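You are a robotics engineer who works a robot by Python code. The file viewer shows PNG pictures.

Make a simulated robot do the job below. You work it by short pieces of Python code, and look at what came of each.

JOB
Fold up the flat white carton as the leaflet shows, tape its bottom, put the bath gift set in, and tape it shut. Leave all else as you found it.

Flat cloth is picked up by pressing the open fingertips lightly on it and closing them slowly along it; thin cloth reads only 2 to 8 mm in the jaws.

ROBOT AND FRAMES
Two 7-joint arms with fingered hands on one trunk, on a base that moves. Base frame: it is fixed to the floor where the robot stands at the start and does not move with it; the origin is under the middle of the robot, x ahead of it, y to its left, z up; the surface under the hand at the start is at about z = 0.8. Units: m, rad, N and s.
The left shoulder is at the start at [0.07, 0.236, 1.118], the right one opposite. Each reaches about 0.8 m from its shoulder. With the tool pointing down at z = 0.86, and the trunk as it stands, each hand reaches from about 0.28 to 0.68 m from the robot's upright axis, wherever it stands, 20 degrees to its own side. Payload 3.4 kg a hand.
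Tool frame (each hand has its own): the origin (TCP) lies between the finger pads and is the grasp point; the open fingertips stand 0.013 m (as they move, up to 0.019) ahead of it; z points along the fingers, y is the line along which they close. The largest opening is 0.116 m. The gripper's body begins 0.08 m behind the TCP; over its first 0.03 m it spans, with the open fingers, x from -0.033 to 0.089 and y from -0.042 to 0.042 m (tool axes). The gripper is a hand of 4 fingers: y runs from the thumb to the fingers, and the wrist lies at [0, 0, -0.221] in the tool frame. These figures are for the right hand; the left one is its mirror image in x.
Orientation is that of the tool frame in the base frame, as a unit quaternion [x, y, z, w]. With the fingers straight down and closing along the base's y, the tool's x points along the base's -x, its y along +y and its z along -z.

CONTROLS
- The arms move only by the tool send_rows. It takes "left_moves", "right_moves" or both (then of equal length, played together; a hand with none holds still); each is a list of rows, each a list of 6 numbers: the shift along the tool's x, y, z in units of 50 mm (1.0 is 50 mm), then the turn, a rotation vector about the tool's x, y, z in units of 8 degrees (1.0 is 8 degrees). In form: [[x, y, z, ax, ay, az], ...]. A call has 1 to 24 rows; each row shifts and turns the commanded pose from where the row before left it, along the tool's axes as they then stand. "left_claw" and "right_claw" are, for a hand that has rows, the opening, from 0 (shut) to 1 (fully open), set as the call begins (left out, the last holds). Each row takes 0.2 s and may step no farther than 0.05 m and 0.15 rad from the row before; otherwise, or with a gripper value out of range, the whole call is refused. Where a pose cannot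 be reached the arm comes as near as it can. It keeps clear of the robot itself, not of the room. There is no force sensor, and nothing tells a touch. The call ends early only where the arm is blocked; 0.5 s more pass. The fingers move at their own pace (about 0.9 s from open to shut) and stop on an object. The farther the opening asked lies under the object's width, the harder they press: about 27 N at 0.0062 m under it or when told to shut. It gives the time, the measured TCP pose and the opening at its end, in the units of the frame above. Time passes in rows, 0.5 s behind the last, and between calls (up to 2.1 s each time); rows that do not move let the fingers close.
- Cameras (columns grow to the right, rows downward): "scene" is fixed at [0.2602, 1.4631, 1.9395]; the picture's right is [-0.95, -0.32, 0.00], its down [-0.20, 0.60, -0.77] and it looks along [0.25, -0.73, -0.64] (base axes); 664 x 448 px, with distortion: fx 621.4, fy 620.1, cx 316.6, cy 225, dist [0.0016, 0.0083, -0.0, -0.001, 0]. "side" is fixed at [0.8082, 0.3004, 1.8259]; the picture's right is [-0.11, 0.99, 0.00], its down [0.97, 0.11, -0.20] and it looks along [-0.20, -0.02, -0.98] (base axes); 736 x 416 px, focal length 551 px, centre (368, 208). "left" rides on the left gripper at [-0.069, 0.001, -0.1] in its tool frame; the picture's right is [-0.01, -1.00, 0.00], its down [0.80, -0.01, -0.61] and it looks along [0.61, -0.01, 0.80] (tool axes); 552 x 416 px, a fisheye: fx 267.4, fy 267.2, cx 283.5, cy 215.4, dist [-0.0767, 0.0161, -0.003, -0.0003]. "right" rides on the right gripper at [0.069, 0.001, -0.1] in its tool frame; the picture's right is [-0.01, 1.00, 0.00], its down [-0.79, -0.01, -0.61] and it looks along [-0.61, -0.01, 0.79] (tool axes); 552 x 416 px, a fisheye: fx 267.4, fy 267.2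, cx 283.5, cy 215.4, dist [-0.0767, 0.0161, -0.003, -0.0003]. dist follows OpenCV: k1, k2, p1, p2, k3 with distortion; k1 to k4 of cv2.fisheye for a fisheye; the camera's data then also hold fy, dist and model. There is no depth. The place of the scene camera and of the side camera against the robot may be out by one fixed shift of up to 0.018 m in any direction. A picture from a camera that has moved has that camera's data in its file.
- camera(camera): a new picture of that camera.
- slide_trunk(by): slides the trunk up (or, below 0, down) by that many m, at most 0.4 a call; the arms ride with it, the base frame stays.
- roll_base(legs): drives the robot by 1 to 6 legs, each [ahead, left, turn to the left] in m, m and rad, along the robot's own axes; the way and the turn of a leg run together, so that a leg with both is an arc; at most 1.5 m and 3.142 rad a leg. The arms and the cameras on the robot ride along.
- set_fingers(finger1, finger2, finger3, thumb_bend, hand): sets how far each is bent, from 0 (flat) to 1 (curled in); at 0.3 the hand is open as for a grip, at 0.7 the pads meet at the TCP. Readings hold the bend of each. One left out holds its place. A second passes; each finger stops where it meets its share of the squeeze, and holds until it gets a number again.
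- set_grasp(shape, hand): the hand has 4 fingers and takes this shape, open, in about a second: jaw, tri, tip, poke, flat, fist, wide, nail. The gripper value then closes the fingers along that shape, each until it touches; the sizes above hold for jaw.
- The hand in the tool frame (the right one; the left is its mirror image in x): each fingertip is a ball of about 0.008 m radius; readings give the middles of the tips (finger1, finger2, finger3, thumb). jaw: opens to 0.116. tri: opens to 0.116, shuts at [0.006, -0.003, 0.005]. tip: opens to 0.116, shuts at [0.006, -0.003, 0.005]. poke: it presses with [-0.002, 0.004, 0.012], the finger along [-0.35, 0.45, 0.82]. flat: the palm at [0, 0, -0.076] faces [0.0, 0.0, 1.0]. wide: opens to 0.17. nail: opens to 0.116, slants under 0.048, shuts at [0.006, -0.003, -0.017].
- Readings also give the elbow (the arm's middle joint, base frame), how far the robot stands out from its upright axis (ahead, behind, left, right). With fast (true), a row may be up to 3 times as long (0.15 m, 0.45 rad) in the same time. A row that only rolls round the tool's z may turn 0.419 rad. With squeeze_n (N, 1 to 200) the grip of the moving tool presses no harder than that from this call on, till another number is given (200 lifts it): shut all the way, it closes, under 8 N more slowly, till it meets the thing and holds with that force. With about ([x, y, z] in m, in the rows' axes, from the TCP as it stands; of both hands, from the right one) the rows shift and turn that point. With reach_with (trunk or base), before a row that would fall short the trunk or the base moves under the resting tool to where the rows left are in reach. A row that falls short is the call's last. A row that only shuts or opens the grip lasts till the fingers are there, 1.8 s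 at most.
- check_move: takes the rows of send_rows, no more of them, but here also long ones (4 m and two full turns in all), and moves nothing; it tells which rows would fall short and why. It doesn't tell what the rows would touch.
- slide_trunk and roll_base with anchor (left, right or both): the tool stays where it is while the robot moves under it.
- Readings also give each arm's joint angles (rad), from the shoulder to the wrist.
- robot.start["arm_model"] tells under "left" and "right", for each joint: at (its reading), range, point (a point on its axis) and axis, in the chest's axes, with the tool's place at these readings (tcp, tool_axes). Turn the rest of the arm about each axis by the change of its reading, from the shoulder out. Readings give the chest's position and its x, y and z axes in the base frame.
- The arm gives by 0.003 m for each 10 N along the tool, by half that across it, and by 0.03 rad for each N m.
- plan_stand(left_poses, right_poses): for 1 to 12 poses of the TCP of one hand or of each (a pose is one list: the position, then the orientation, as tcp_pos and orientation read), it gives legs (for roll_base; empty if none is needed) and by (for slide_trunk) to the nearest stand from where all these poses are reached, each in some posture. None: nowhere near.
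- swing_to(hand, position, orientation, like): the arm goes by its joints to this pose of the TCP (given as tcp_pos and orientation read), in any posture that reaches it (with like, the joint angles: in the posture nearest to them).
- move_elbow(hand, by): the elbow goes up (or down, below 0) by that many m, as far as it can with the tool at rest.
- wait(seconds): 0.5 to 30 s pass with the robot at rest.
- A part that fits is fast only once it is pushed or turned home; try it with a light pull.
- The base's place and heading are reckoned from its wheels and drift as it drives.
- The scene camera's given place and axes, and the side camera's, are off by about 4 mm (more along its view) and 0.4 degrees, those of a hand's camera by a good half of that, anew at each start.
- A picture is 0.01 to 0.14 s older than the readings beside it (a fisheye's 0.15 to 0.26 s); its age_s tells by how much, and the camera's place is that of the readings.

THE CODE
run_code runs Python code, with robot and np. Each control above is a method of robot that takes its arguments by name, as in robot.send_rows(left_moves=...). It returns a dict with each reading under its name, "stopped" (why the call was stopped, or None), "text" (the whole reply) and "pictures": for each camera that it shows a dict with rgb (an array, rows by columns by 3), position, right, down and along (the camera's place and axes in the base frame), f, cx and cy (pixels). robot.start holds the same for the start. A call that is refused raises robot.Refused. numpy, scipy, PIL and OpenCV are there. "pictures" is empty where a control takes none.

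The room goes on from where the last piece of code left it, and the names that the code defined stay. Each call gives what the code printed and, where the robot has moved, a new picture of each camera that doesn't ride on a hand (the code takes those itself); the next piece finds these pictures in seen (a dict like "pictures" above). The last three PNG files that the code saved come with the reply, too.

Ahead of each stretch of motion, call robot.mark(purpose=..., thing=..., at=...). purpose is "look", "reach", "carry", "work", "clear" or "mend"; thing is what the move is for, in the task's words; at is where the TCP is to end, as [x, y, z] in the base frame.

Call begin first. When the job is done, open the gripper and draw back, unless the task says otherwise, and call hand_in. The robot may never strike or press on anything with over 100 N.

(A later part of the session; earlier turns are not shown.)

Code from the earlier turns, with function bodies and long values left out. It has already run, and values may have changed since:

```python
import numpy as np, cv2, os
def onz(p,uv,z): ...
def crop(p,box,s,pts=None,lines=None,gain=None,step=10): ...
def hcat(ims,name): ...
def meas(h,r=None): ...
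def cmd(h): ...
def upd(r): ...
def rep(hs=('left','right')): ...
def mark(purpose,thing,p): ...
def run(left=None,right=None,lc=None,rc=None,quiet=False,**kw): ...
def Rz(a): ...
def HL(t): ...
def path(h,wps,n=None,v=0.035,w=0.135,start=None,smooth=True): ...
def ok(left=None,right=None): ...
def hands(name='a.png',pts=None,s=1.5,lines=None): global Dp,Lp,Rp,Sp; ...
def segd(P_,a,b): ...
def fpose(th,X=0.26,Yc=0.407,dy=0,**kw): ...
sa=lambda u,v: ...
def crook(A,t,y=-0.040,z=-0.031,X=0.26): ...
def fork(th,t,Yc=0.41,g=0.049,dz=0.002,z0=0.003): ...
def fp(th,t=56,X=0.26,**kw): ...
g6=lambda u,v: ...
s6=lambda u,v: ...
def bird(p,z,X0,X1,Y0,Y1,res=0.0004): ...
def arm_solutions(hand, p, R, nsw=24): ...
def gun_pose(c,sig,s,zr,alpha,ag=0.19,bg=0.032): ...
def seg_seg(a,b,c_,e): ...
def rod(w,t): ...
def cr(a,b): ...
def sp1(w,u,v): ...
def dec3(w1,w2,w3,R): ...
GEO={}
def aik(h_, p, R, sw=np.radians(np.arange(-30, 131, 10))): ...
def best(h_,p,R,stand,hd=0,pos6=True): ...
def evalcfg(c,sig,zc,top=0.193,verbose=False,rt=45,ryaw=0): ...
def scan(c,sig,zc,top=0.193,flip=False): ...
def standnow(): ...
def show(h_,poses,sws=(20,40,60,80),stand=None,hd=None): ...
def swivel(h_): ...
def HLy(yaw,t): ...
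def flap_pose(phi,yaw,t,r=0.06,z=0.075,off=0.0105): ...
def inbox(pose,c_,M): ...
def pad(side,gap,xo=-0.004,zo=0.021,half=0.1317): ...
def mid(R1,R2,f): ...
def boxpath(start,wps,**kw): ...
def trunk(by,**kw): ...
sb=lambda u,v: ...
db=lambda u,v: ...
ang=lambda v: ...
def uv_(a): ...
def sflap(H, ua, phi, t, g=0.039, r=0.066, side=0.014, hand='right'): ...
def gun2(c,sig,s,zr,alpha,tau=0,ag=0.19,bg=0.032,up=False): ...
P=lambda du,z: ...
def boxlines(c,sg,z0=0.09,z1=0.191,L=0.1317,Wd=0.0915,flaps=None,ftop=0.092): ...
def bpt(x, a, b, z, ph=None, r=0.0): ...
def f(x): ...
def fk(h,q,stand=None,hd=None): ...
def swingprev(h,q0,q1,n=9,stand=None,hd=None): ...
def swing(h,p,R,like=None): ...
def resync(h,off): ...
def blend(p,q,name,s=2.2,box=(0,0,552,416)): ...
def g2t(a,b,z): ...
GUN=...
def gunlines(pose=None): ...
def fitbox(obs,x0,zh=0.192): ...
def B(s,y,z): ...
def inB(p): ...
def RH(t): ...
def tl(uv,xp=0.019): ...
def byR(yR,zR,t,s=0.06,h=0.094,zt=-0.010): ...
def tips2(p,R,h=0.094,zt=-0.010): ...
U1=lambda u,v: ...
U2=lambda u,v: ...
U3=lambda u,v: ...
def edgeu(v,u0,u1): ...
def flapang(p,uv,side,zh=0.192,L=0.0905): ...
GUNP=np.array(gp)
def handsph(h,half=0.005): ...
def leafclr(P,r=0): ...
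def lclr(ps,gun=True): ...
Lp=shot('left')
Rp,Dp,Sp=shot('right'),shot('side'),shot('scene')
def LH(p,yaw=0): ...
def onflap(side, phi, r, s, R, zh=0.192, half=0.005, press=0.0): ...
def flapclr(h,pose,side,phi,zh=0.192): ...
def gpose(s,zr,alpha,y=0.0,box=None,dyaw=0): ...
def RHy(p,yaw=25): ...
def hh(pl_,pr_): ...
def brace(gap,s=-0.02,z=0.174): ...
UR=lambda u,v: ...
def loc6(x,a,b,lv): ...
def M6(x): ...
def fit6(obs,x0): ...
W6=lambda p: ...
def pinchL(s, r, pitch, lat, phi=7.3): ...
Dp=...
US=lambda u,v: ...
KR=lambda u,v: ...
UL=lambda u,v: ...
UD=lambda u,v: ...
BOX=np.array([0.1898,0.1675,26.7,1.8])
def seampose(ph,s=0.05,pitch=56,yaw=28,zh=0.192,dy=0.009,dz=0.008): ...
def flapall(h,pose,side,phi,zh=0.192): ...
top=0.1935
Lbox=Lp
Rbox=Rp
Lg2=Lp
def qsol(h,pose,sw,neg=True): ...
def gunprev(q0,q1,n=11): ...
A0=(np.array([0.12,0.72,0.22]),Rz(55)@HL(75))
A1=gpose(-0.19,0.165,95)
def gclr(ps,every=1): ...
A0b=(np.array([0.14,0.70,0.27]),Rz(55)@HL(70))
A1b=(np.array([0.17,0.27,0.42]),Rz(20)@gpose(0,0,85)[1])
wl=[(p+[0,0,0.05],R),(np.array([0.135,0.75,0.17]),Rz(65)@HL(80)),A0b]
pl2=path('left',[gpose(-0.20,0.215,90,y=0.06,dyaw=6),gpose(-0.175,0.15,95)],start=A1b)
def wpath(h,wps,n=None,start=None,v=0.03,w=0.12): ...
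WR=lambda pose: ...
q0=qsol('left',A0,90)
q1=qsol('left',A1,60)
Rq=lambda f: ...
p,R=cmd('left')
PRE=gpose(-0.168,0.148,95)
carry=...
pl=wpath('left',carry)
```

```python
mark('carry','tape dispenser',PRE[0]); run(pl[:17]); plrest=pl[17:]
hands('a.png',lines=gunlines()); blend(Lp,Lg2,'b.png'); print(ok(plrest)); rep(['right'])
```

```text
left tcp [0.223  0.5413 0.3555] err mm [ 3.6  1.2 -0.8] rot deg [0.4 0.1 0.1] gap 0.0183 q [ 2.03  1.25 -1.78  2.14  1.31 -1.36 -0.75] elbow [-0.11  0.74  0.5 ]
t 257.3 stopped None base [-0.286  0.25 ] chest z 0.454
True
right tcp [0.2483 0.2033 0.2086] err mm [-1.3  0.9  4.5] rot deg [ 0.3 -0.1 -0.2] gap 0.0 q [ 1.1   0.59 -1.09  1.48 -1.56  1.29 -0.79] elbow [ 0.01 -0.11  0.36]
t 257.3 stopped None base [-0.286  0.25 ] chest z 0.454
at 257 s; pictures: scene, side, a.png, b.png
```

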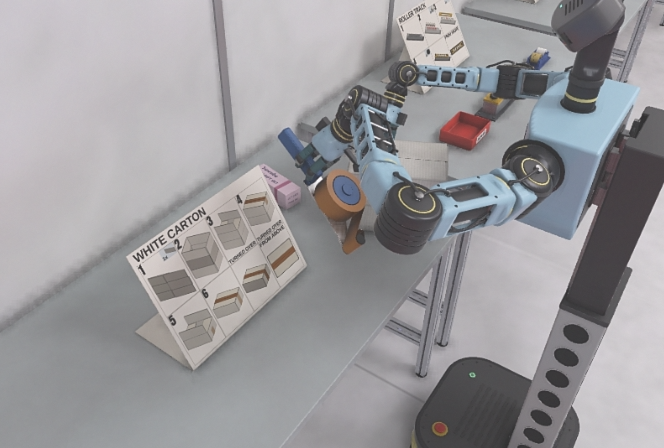

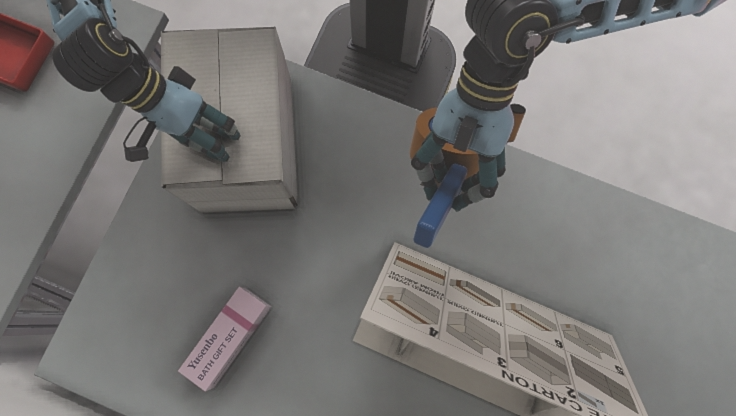

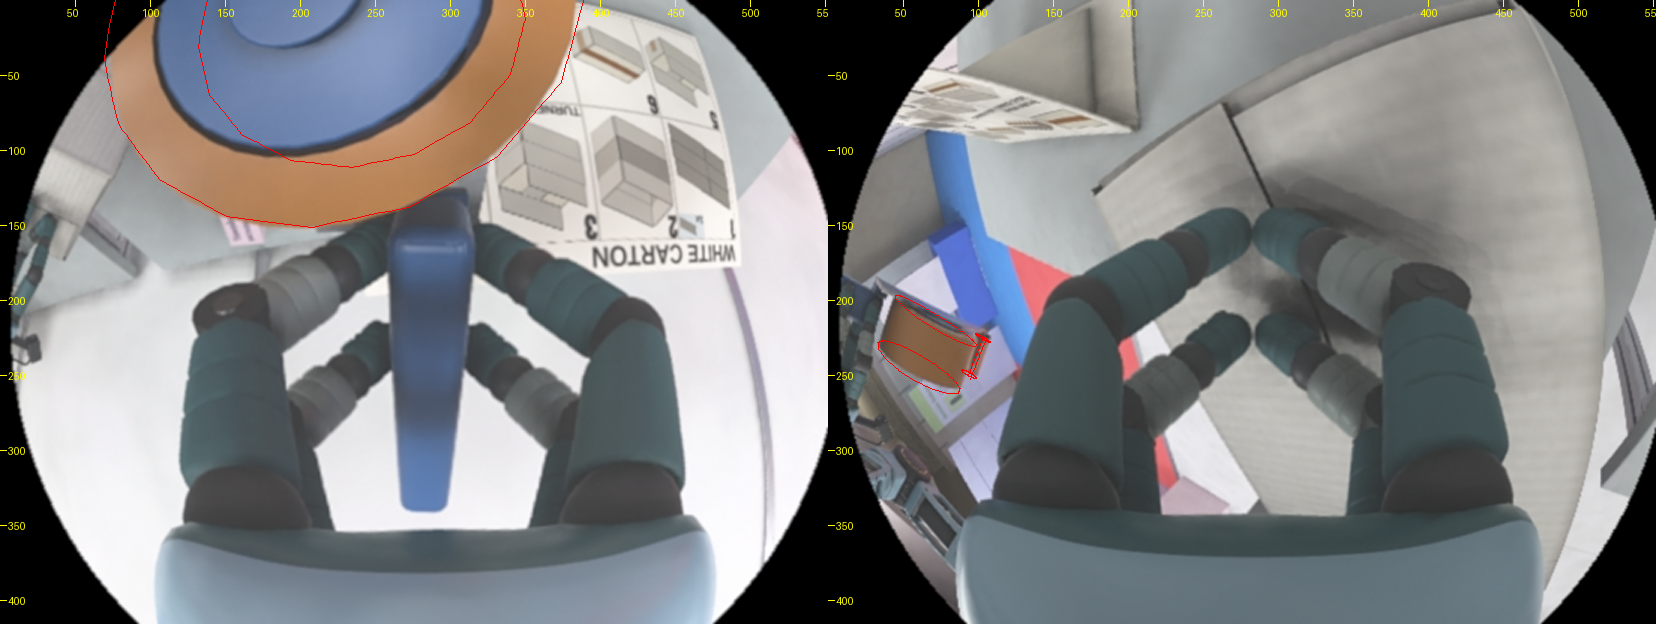

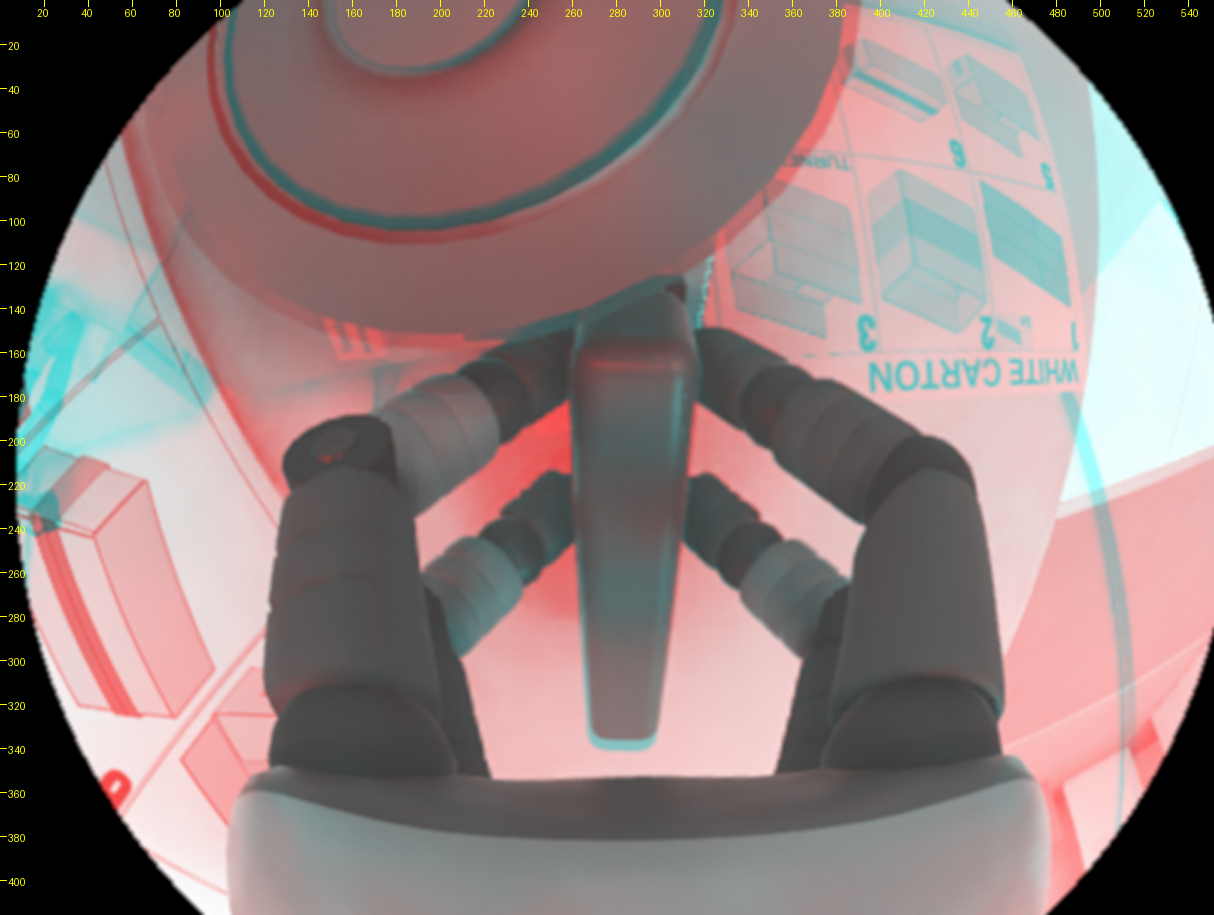

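```python
resync('left',[0.003,0.001,-0.001]); run(plrest)
hands('a.png',lines=gunlines()+boxlines(BOX[:2],BOX[2],z1=0.1935))
hcat([crop(Sp,(330,90,500,260),5,lines=gunlines()),crop(Dp,(150,0,320,170),5,lines=gunlines())],'b.png'); rep(['right'])
```

```text
left tcp [-0.0054  0.0712  0.3426] err mm [ 1.5 -0.5  1.9] rot deg [-0.1  0.7 -0. ] gap 0.0183 q [ 1.5   0.18 -1.99  2.38 -0.47 -1.16  0.19] elbow [0.06 0.51 0.43]
t 262.0 stopped None base [-0.286  0.25 ] chest z 0.457
right tcp [0.2503 0.2029 0.2106] err mm [0.7 0.5 6.5] rot deg [ 0.4 -0.  -0.2] gap 0.0 q [ 1.1   0.58 -1.09  1.48 -1.56  1.29 -0.8 ] elbow [ 0.01 -0.11  0.36]
t 262.0 stopped None base [-0.286  0.25 ] chest z 0.457
at 262 s; pictures: scene, side, a.png, b.png
```

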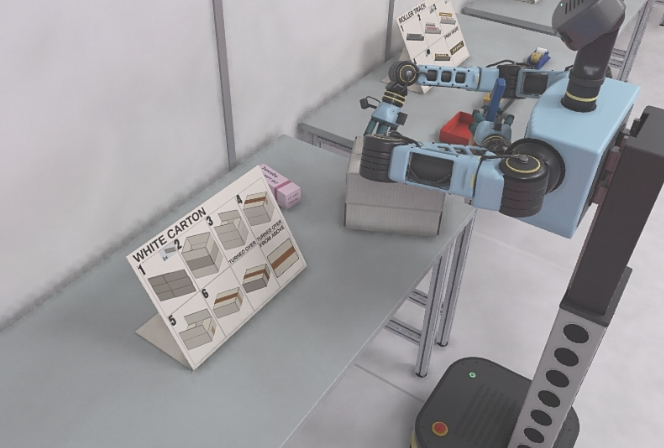

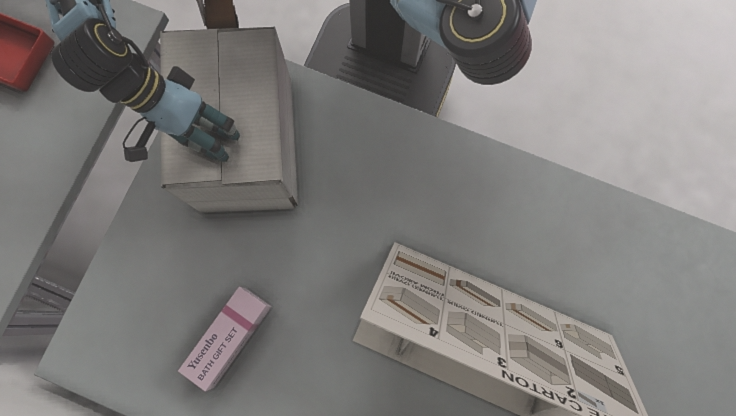

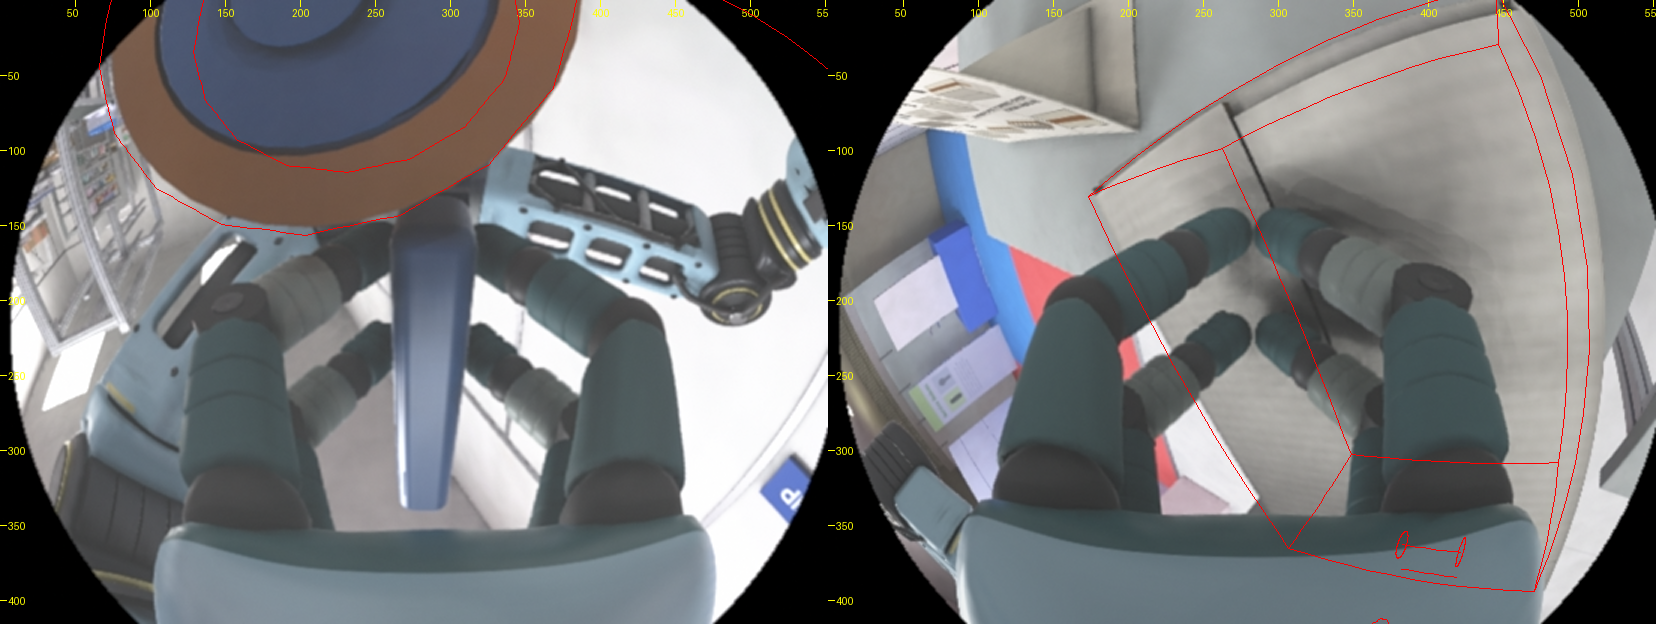

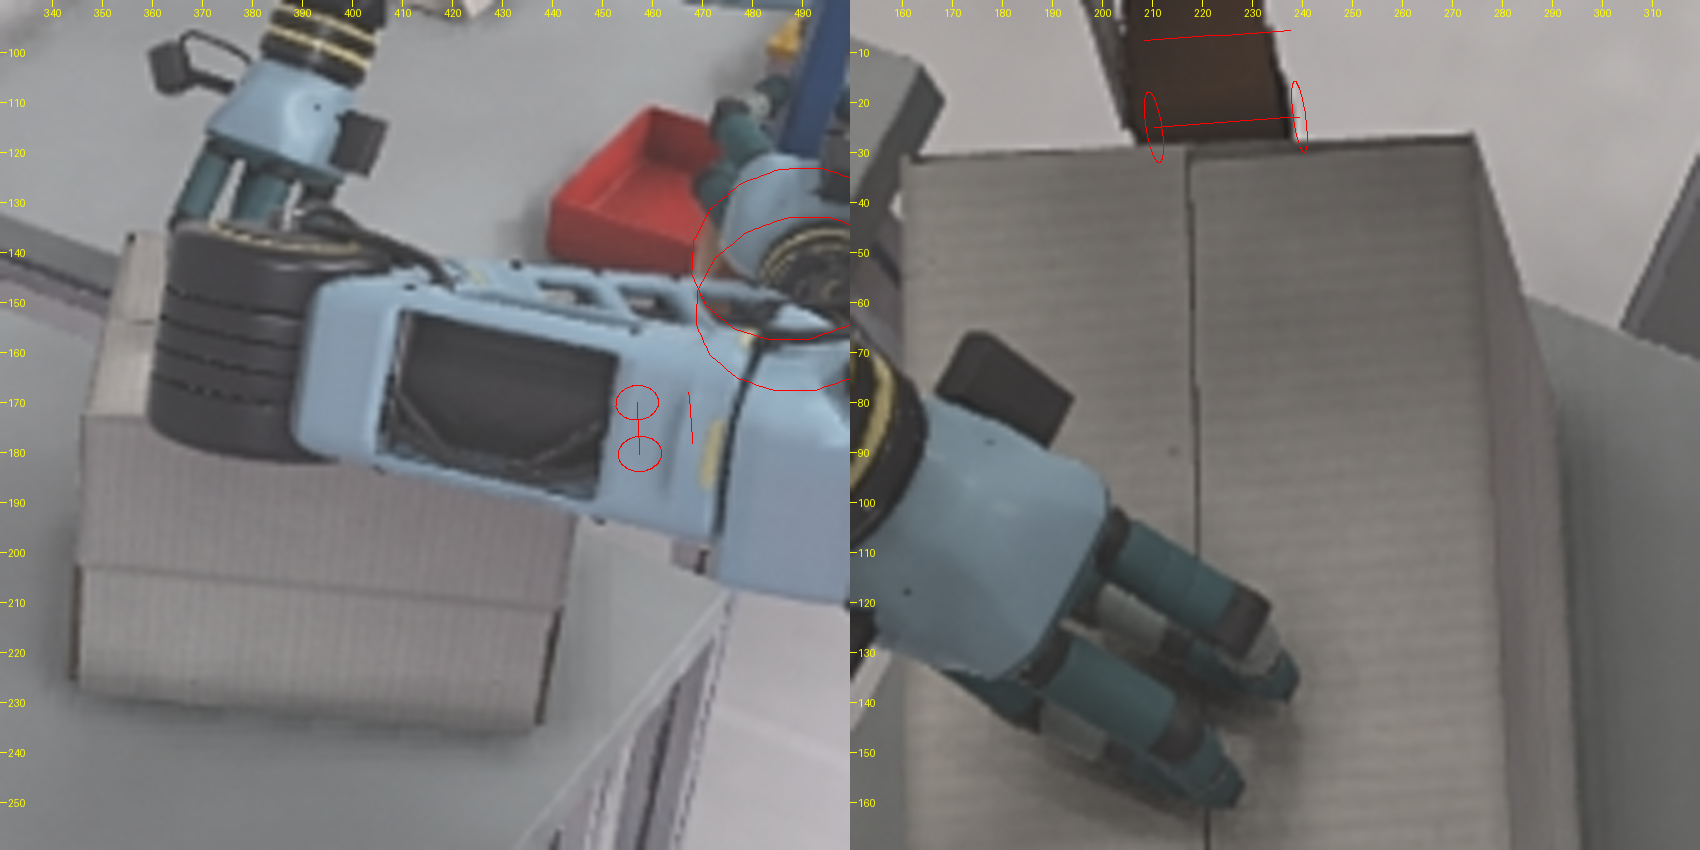

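```python
for nm,uv in (('seam',(436/1.5,35/1.5)),('cr',(294/1.5,47/1.5)),('cl',(690/1.5,83/1.5)),('seam2',(431/1.5,215/1.5))):
    print(nm,np.round(inB(onz(Lbox,uv,0.1925)),4))
for nm,uv in (('seam far',((1221-828)/1.5,102/1.5)),('cl far',((1090-828)/1.5,190/1.5))):
    print(nm,np.round(inB(onz(Rbox,uv,0.1925)),4))
for uv in ((160.5,30.5),(274.5,26.3),(217.2,28.5),(222.5,184),(163,186),(283,180.5)):
    print(uv,np.round(inB(onz(Dp,uv,0.1925)+[0.005,0.003,0]),4))
rr=0.0117
def stroke_pts(top,sn=-0.1317,sf=0.1317,pw=0.008,pt=0.003,y=0.003,an=95,at=90,af=43):
    w=[gpose(sn-rr+pw,top-0.046,an,y),gpose(sn-rr+pw,top-0.004,an,y),gpose(sn-0.002,top+0.004,an,y),gpose(sn+0.01,top+rr-pt,93,y),gpose(-0.03,top+rr-pt,at,y),gpose(0.07,top+rr-pt,at-5,y),gpose(0.12,top+rr-pt,55,y),gpose(sf+0.002,top+0.006,af,y),gpose(sf+rr-pw,top-0.004,af,y),gpose(sf+rr-pw,top-0.05,af,y),gpose(sf+rr-pw,top-0.05,58,y)]
    return w
w=stroke_pts(top); pl=path('left',w,v=0.03,w=0.1); print(len(pl),ok(pl))
```

```text
seam [-0.1311 -0.002   0.1925]
cr [-0.1339 -0.092   0.1925]
cl [-0.1282  0.0915  0.1925]
seam2 [-0.0514 -0.0018  0.1925]
seam far [ 0.1292 -0.0026  0.1925]
cl far [0.1325 0.0876 0.1925]
(160.5, 30.5) [-0.1342 -0.0947  0.1925]
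(274.5, 26.3) [-0.1275  0.0907  0.1925]
(217.2, 28.5) [-0.1307 -0.0026  0.1925]
(222.5, 184) [ 0.1311 -0.0004  0.1925]
(163, 186) [ 0.1272 -0.0915  0.1925]
(283, 180.5) [0.1326 0.0925 0.1925]
26 True
at 262 s; pictures: scene, side
```

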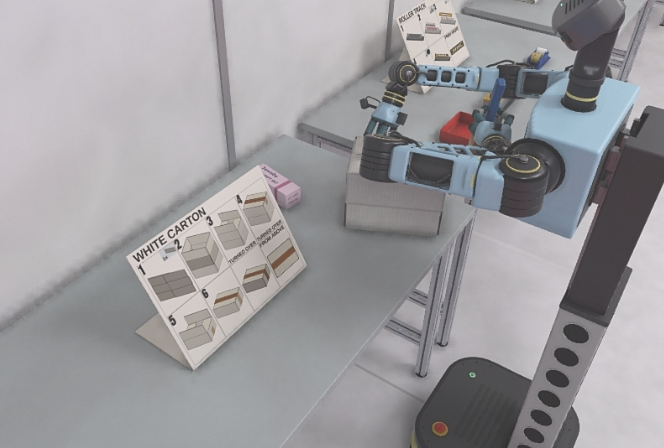

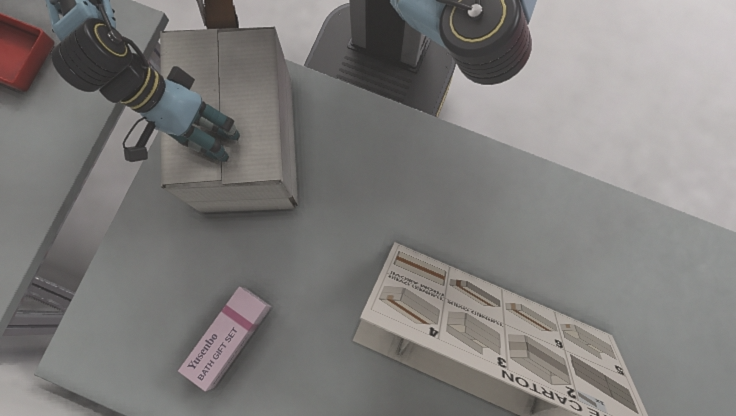

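```python
mark('reach','white carton',gpose(-0.137,0.148,95,0.002)[0])
r=upd(robot.move_elbow(hand='left',by=-0.17)); rep()
w=stroke_pts(top,y=0.002); pl=path('left',w,v=0.03,w=0.1); print(len(pl),ok(pl))
hands('a.png',lines=gunlines())
hcat([crop(Sp,(330,90,500,260),5,lines=gunlines()),crop(Dp,(150,0,320,170),5,lines=gunlines())],'b.png')
```

```text
left tcp [-0.0058  0.0709  0.3436] err mm [ 1.1 -0.8  2.9] rot deg [0.  0.6 0.1] gap 0.0183 q [ 0.74  0.34 -1.55  2.39 -0.42 -0.84 -0.57] elbow [-0.03  0.55  0.26]
right tcp [0.2503 0.2026 0.2107] err mm [0.8 0.3 6.6] rot deg [ 0.4  0.1 -0.2] gap 0.0 q [ 1.1   0.58 -1.09  1.48 -1.56  1.3  -0.8 ] elbow [ 0.01 -0.11  0.36]
t 263.5 stopped None base [-0.285  0.25 ] chest z 0.455
26 True
at 264 s; pictures: scene, side, a.png, b.png
```

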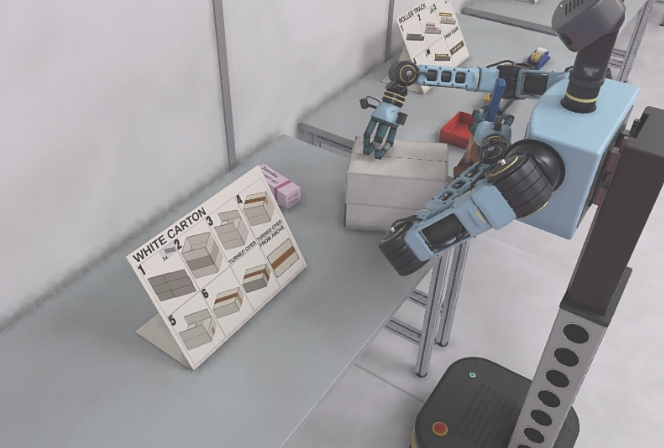

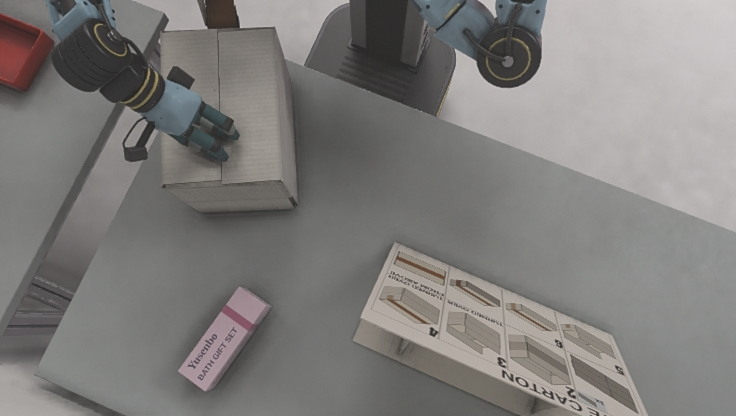

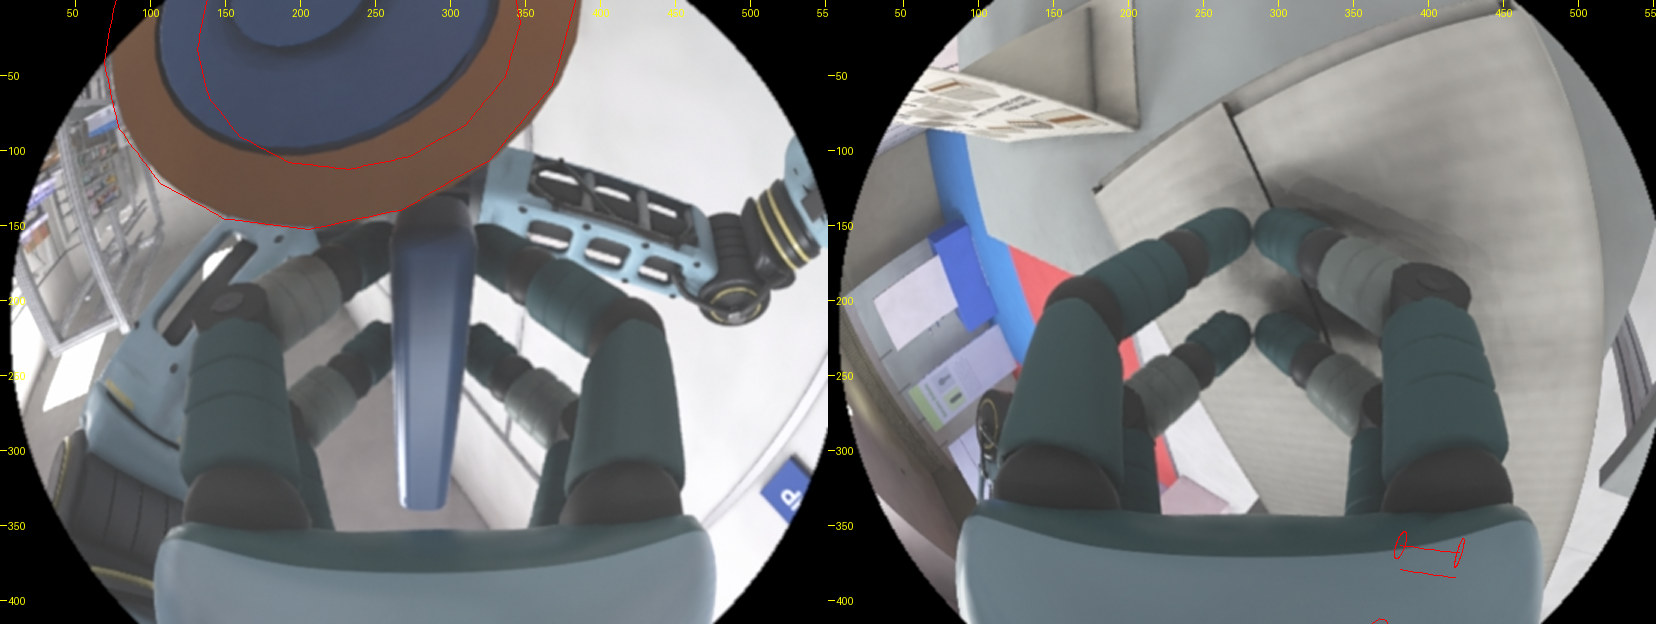

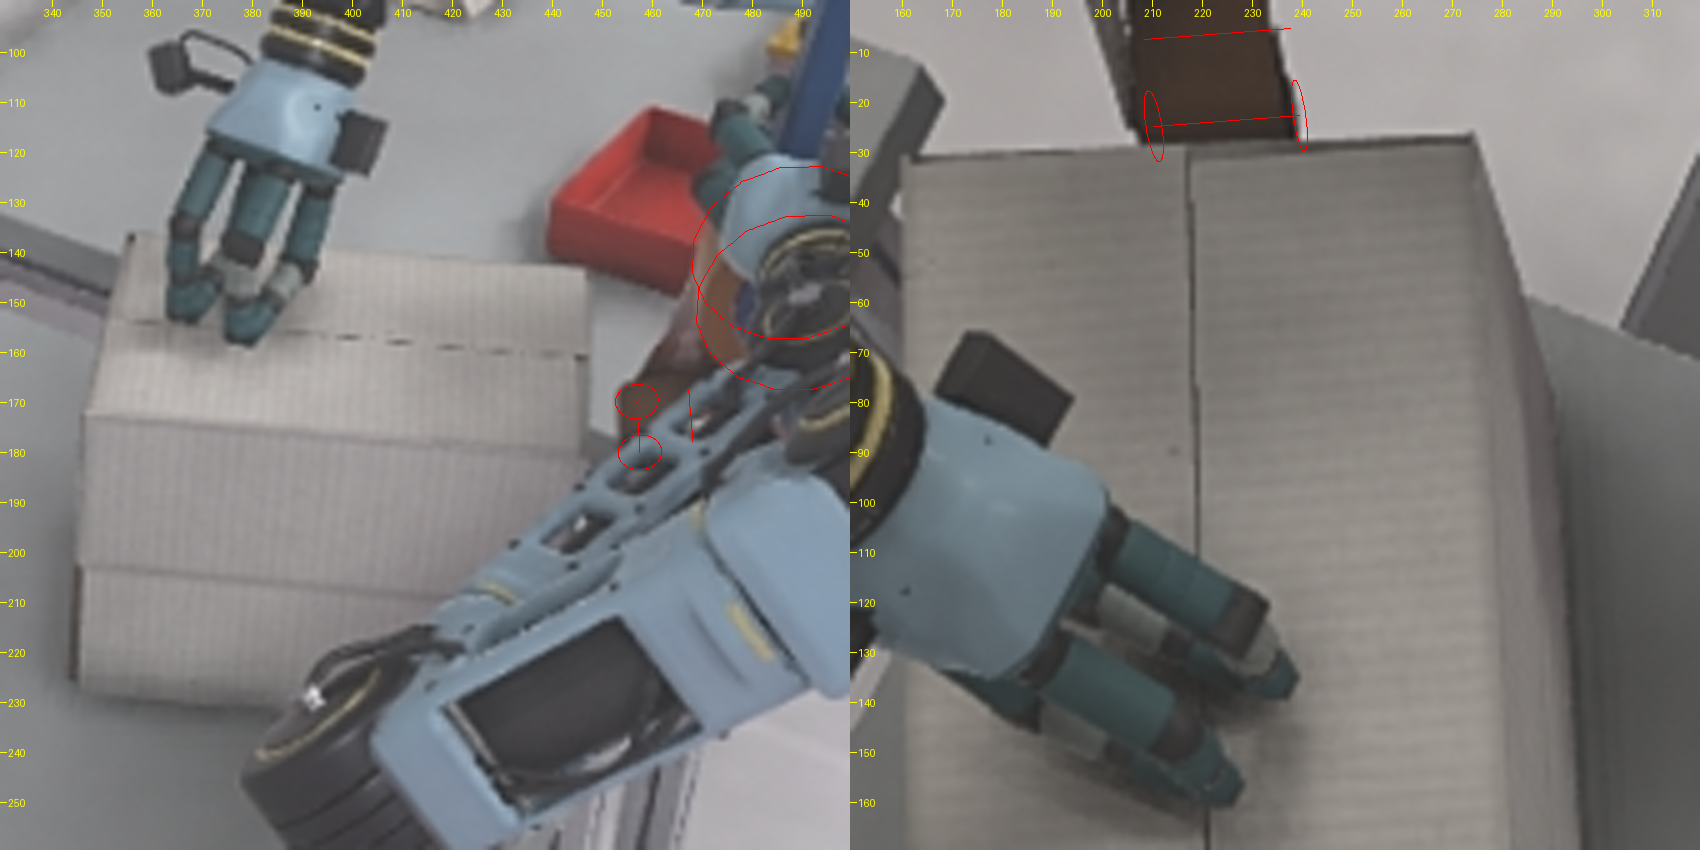

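```python
resync('left',[0.001,-0.001,0.0025]); Lg3=Lp; S0=Sp; D0=Dp; R0=Rp
pl=path('left',[gpose(-0.1311-rr+0.008,top-0.053,95,0.002)],n=5)
mark('work','tape on the bottom of the carton',pl[-1][0]); run(pl)
def look(sb=(330,90,500,260),db=(150,0,320,170),ref=None,g=True):
    hands('a.png'); ls=gunlines() if g else None
    hcat([crop(Sp,sb,5,lines=ls),crop(Dp,db,5,lines=ls)],'b.png')
    if ref is not None: blend(Lp,ref,'c.png',s=1.6)
    p,R=meas('left'); print('roller (rigid)',np.round(inB(p+R@GUN['rol']),4)); rep(['right'])
look(ref=Lg3)
```

```text
left tcp [0.0196 0.0888 0.3331] err mm [-2.2  0.4 -0.1] rot deg [-0.5  1.4 -0.1] gap 0.0176 q [ 0.74  0.45 -1.5   2.37 -0.41 -0.72 -0.51] elbow [-0.04  0.58  0.26]
t 264.9 stopped None base [-0.286  0.25 ] chest z 0.455
roller (rigid) [-0.1416  0.004   0.1391]
right tcp [0.2502 0.2027 0.2106] err mm [0.7 0.3 6.5] rot deg [ 0.4 -0.  -0.2] gap 0.0 q [ 1.1   0.58 -1.09  1.48 -1.56  1.29 -0.8 ] elbow [ 0.01 -0.11  0.36]
t 264.9 stopped None base [-0.286  0.25 ] chest z 0.455
at 265 s; pictures: scene, side, a.png, b.png, c.png
```

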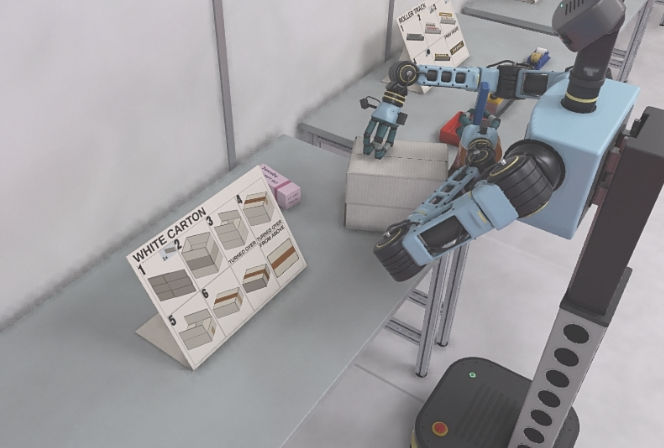

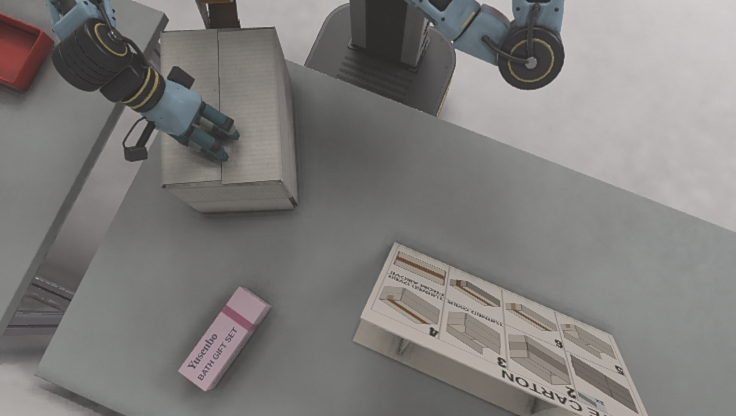

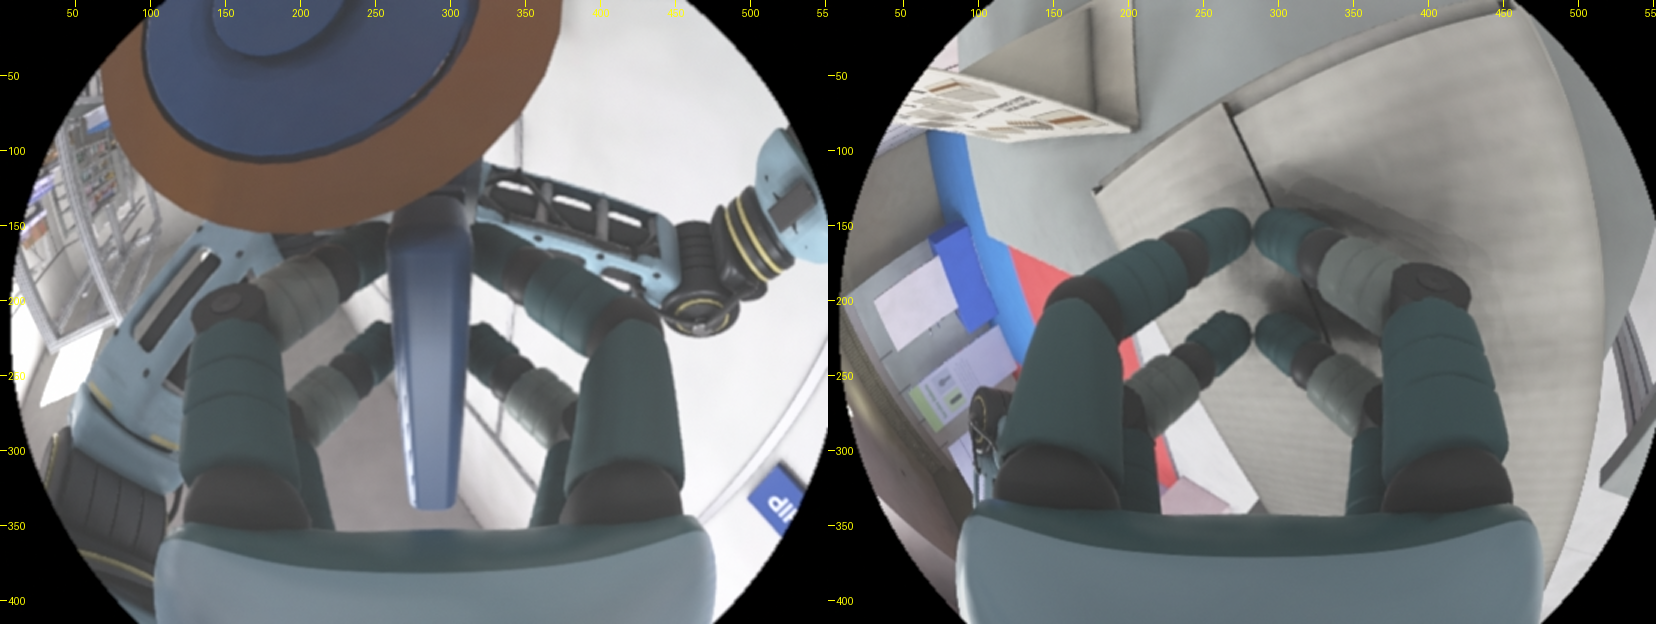

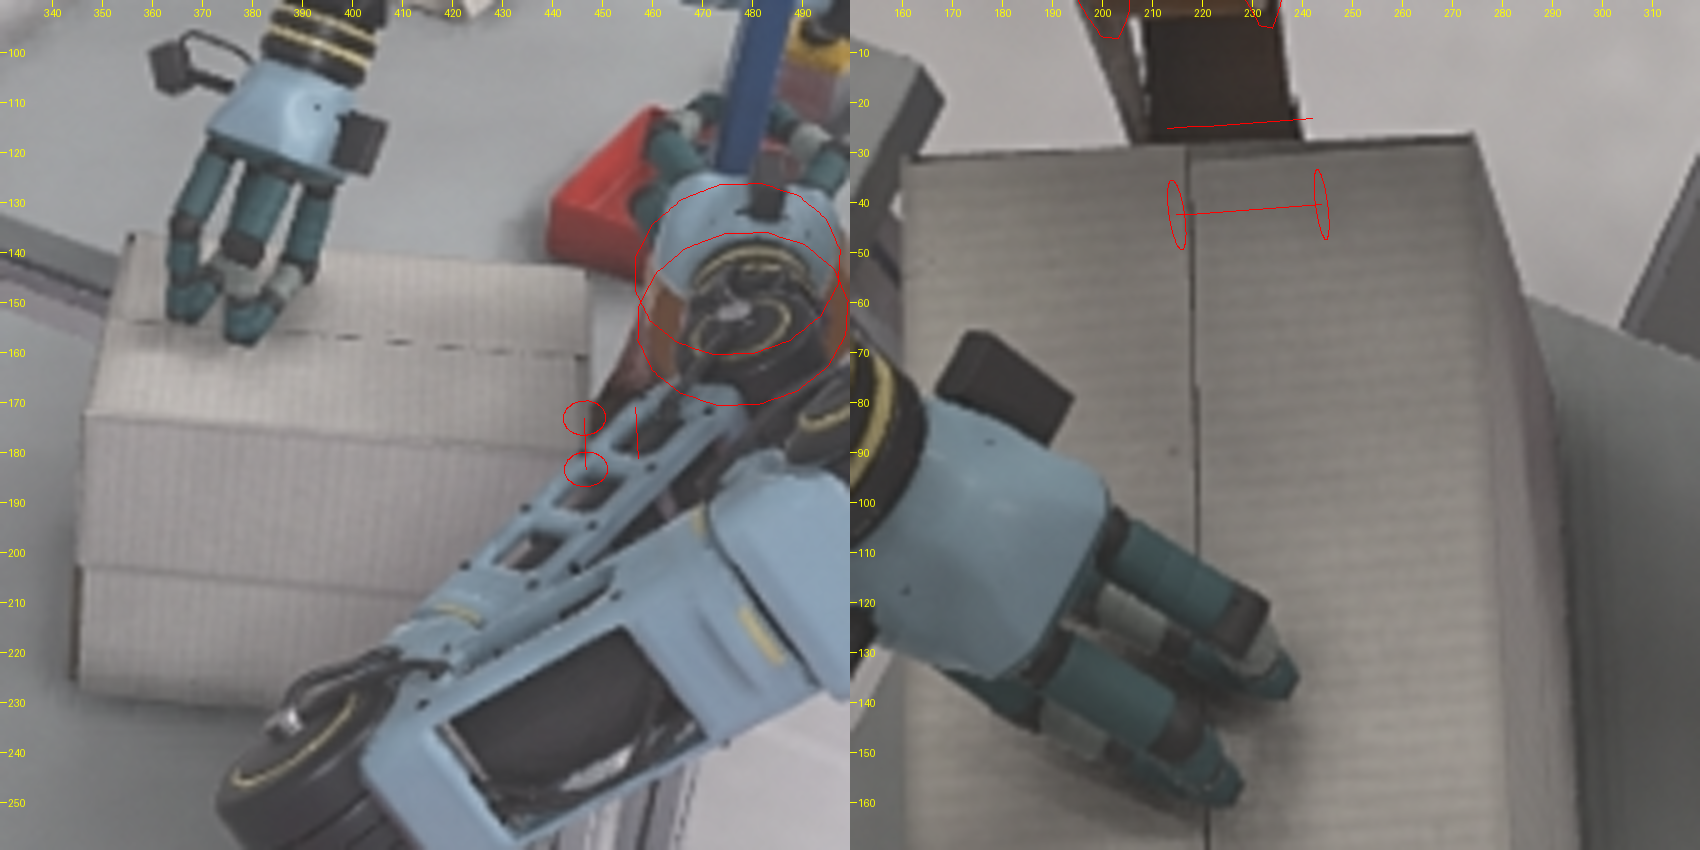

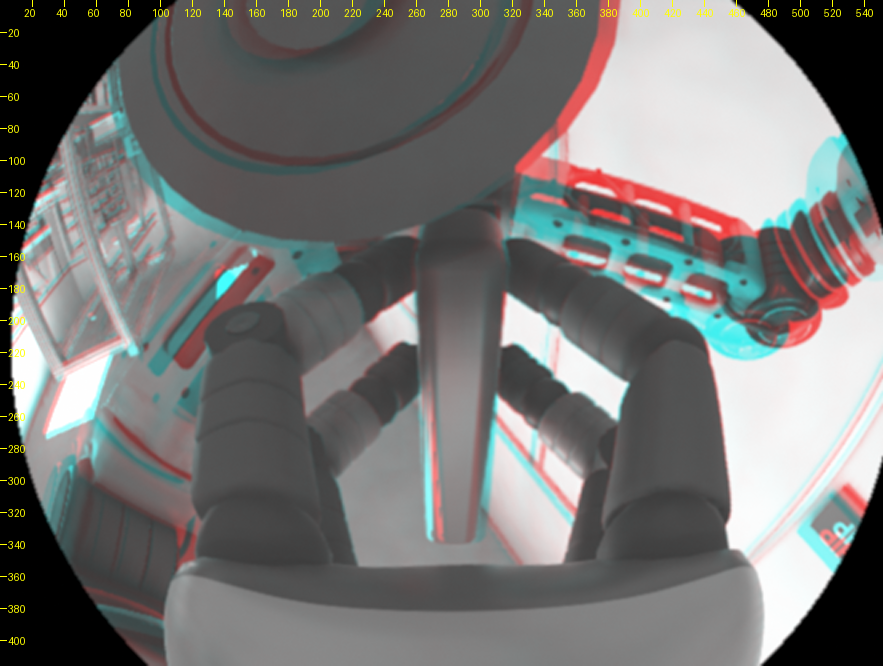

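```python
y_=0.001
pl=[gpose(s_,z_,a_,y_) for s_,z_,a_ in [(-0.135,0.146,95),(-0.135,0.156,95),(-0.135,0.168,95),(-0.135,0.18,95),(-0.135,0.19,95),(-0.134,0.197,95),(-0.132,0.2015,95),(-0.128,0.2035,95),(-0.122,0.2032,94.5),(-0.114,0.2024,94),(-0.104,0.2022,93),(-0.093,0.2022,92),(-0.085,0.2022,91.5),(-0.082,0.2022,91)]]
if ok(pl): run(pl)
look(ref=Lg3,g=False)
```

```text
left tcp [0.0806 0.1172 0.3979] err mm [-1.  -0.1 -0.1] rot deg [ 0.4 -0.   0.1] gap 0.017 q [ 0.97  0.56 -1.32  2.39  0.   -0.66 -0.53] elbow [-0.01  0.61  0.32]
t 268.1 stopped None base [-0.286  0.25 ] chest z 0.454
roller (rigid) [-0.0823  0.0026  0.2022]
right tcp [0.2502 0.2028 0.2107] err mm [0.7 0.4 6.6] rot deg [ 0.3 -0.2 -0.3] gap 0.0 q [ 1.1   0.58 -1.09  1.48 -1.56  1.29 -0.8 ] elbow [ 0.01 -0.11  0.36]
t 268.1 stopped None base [-0.286  0.25 ] chest z 0.454
at 268 s; pictures: scene, side, a.png, b.png, c.png
```

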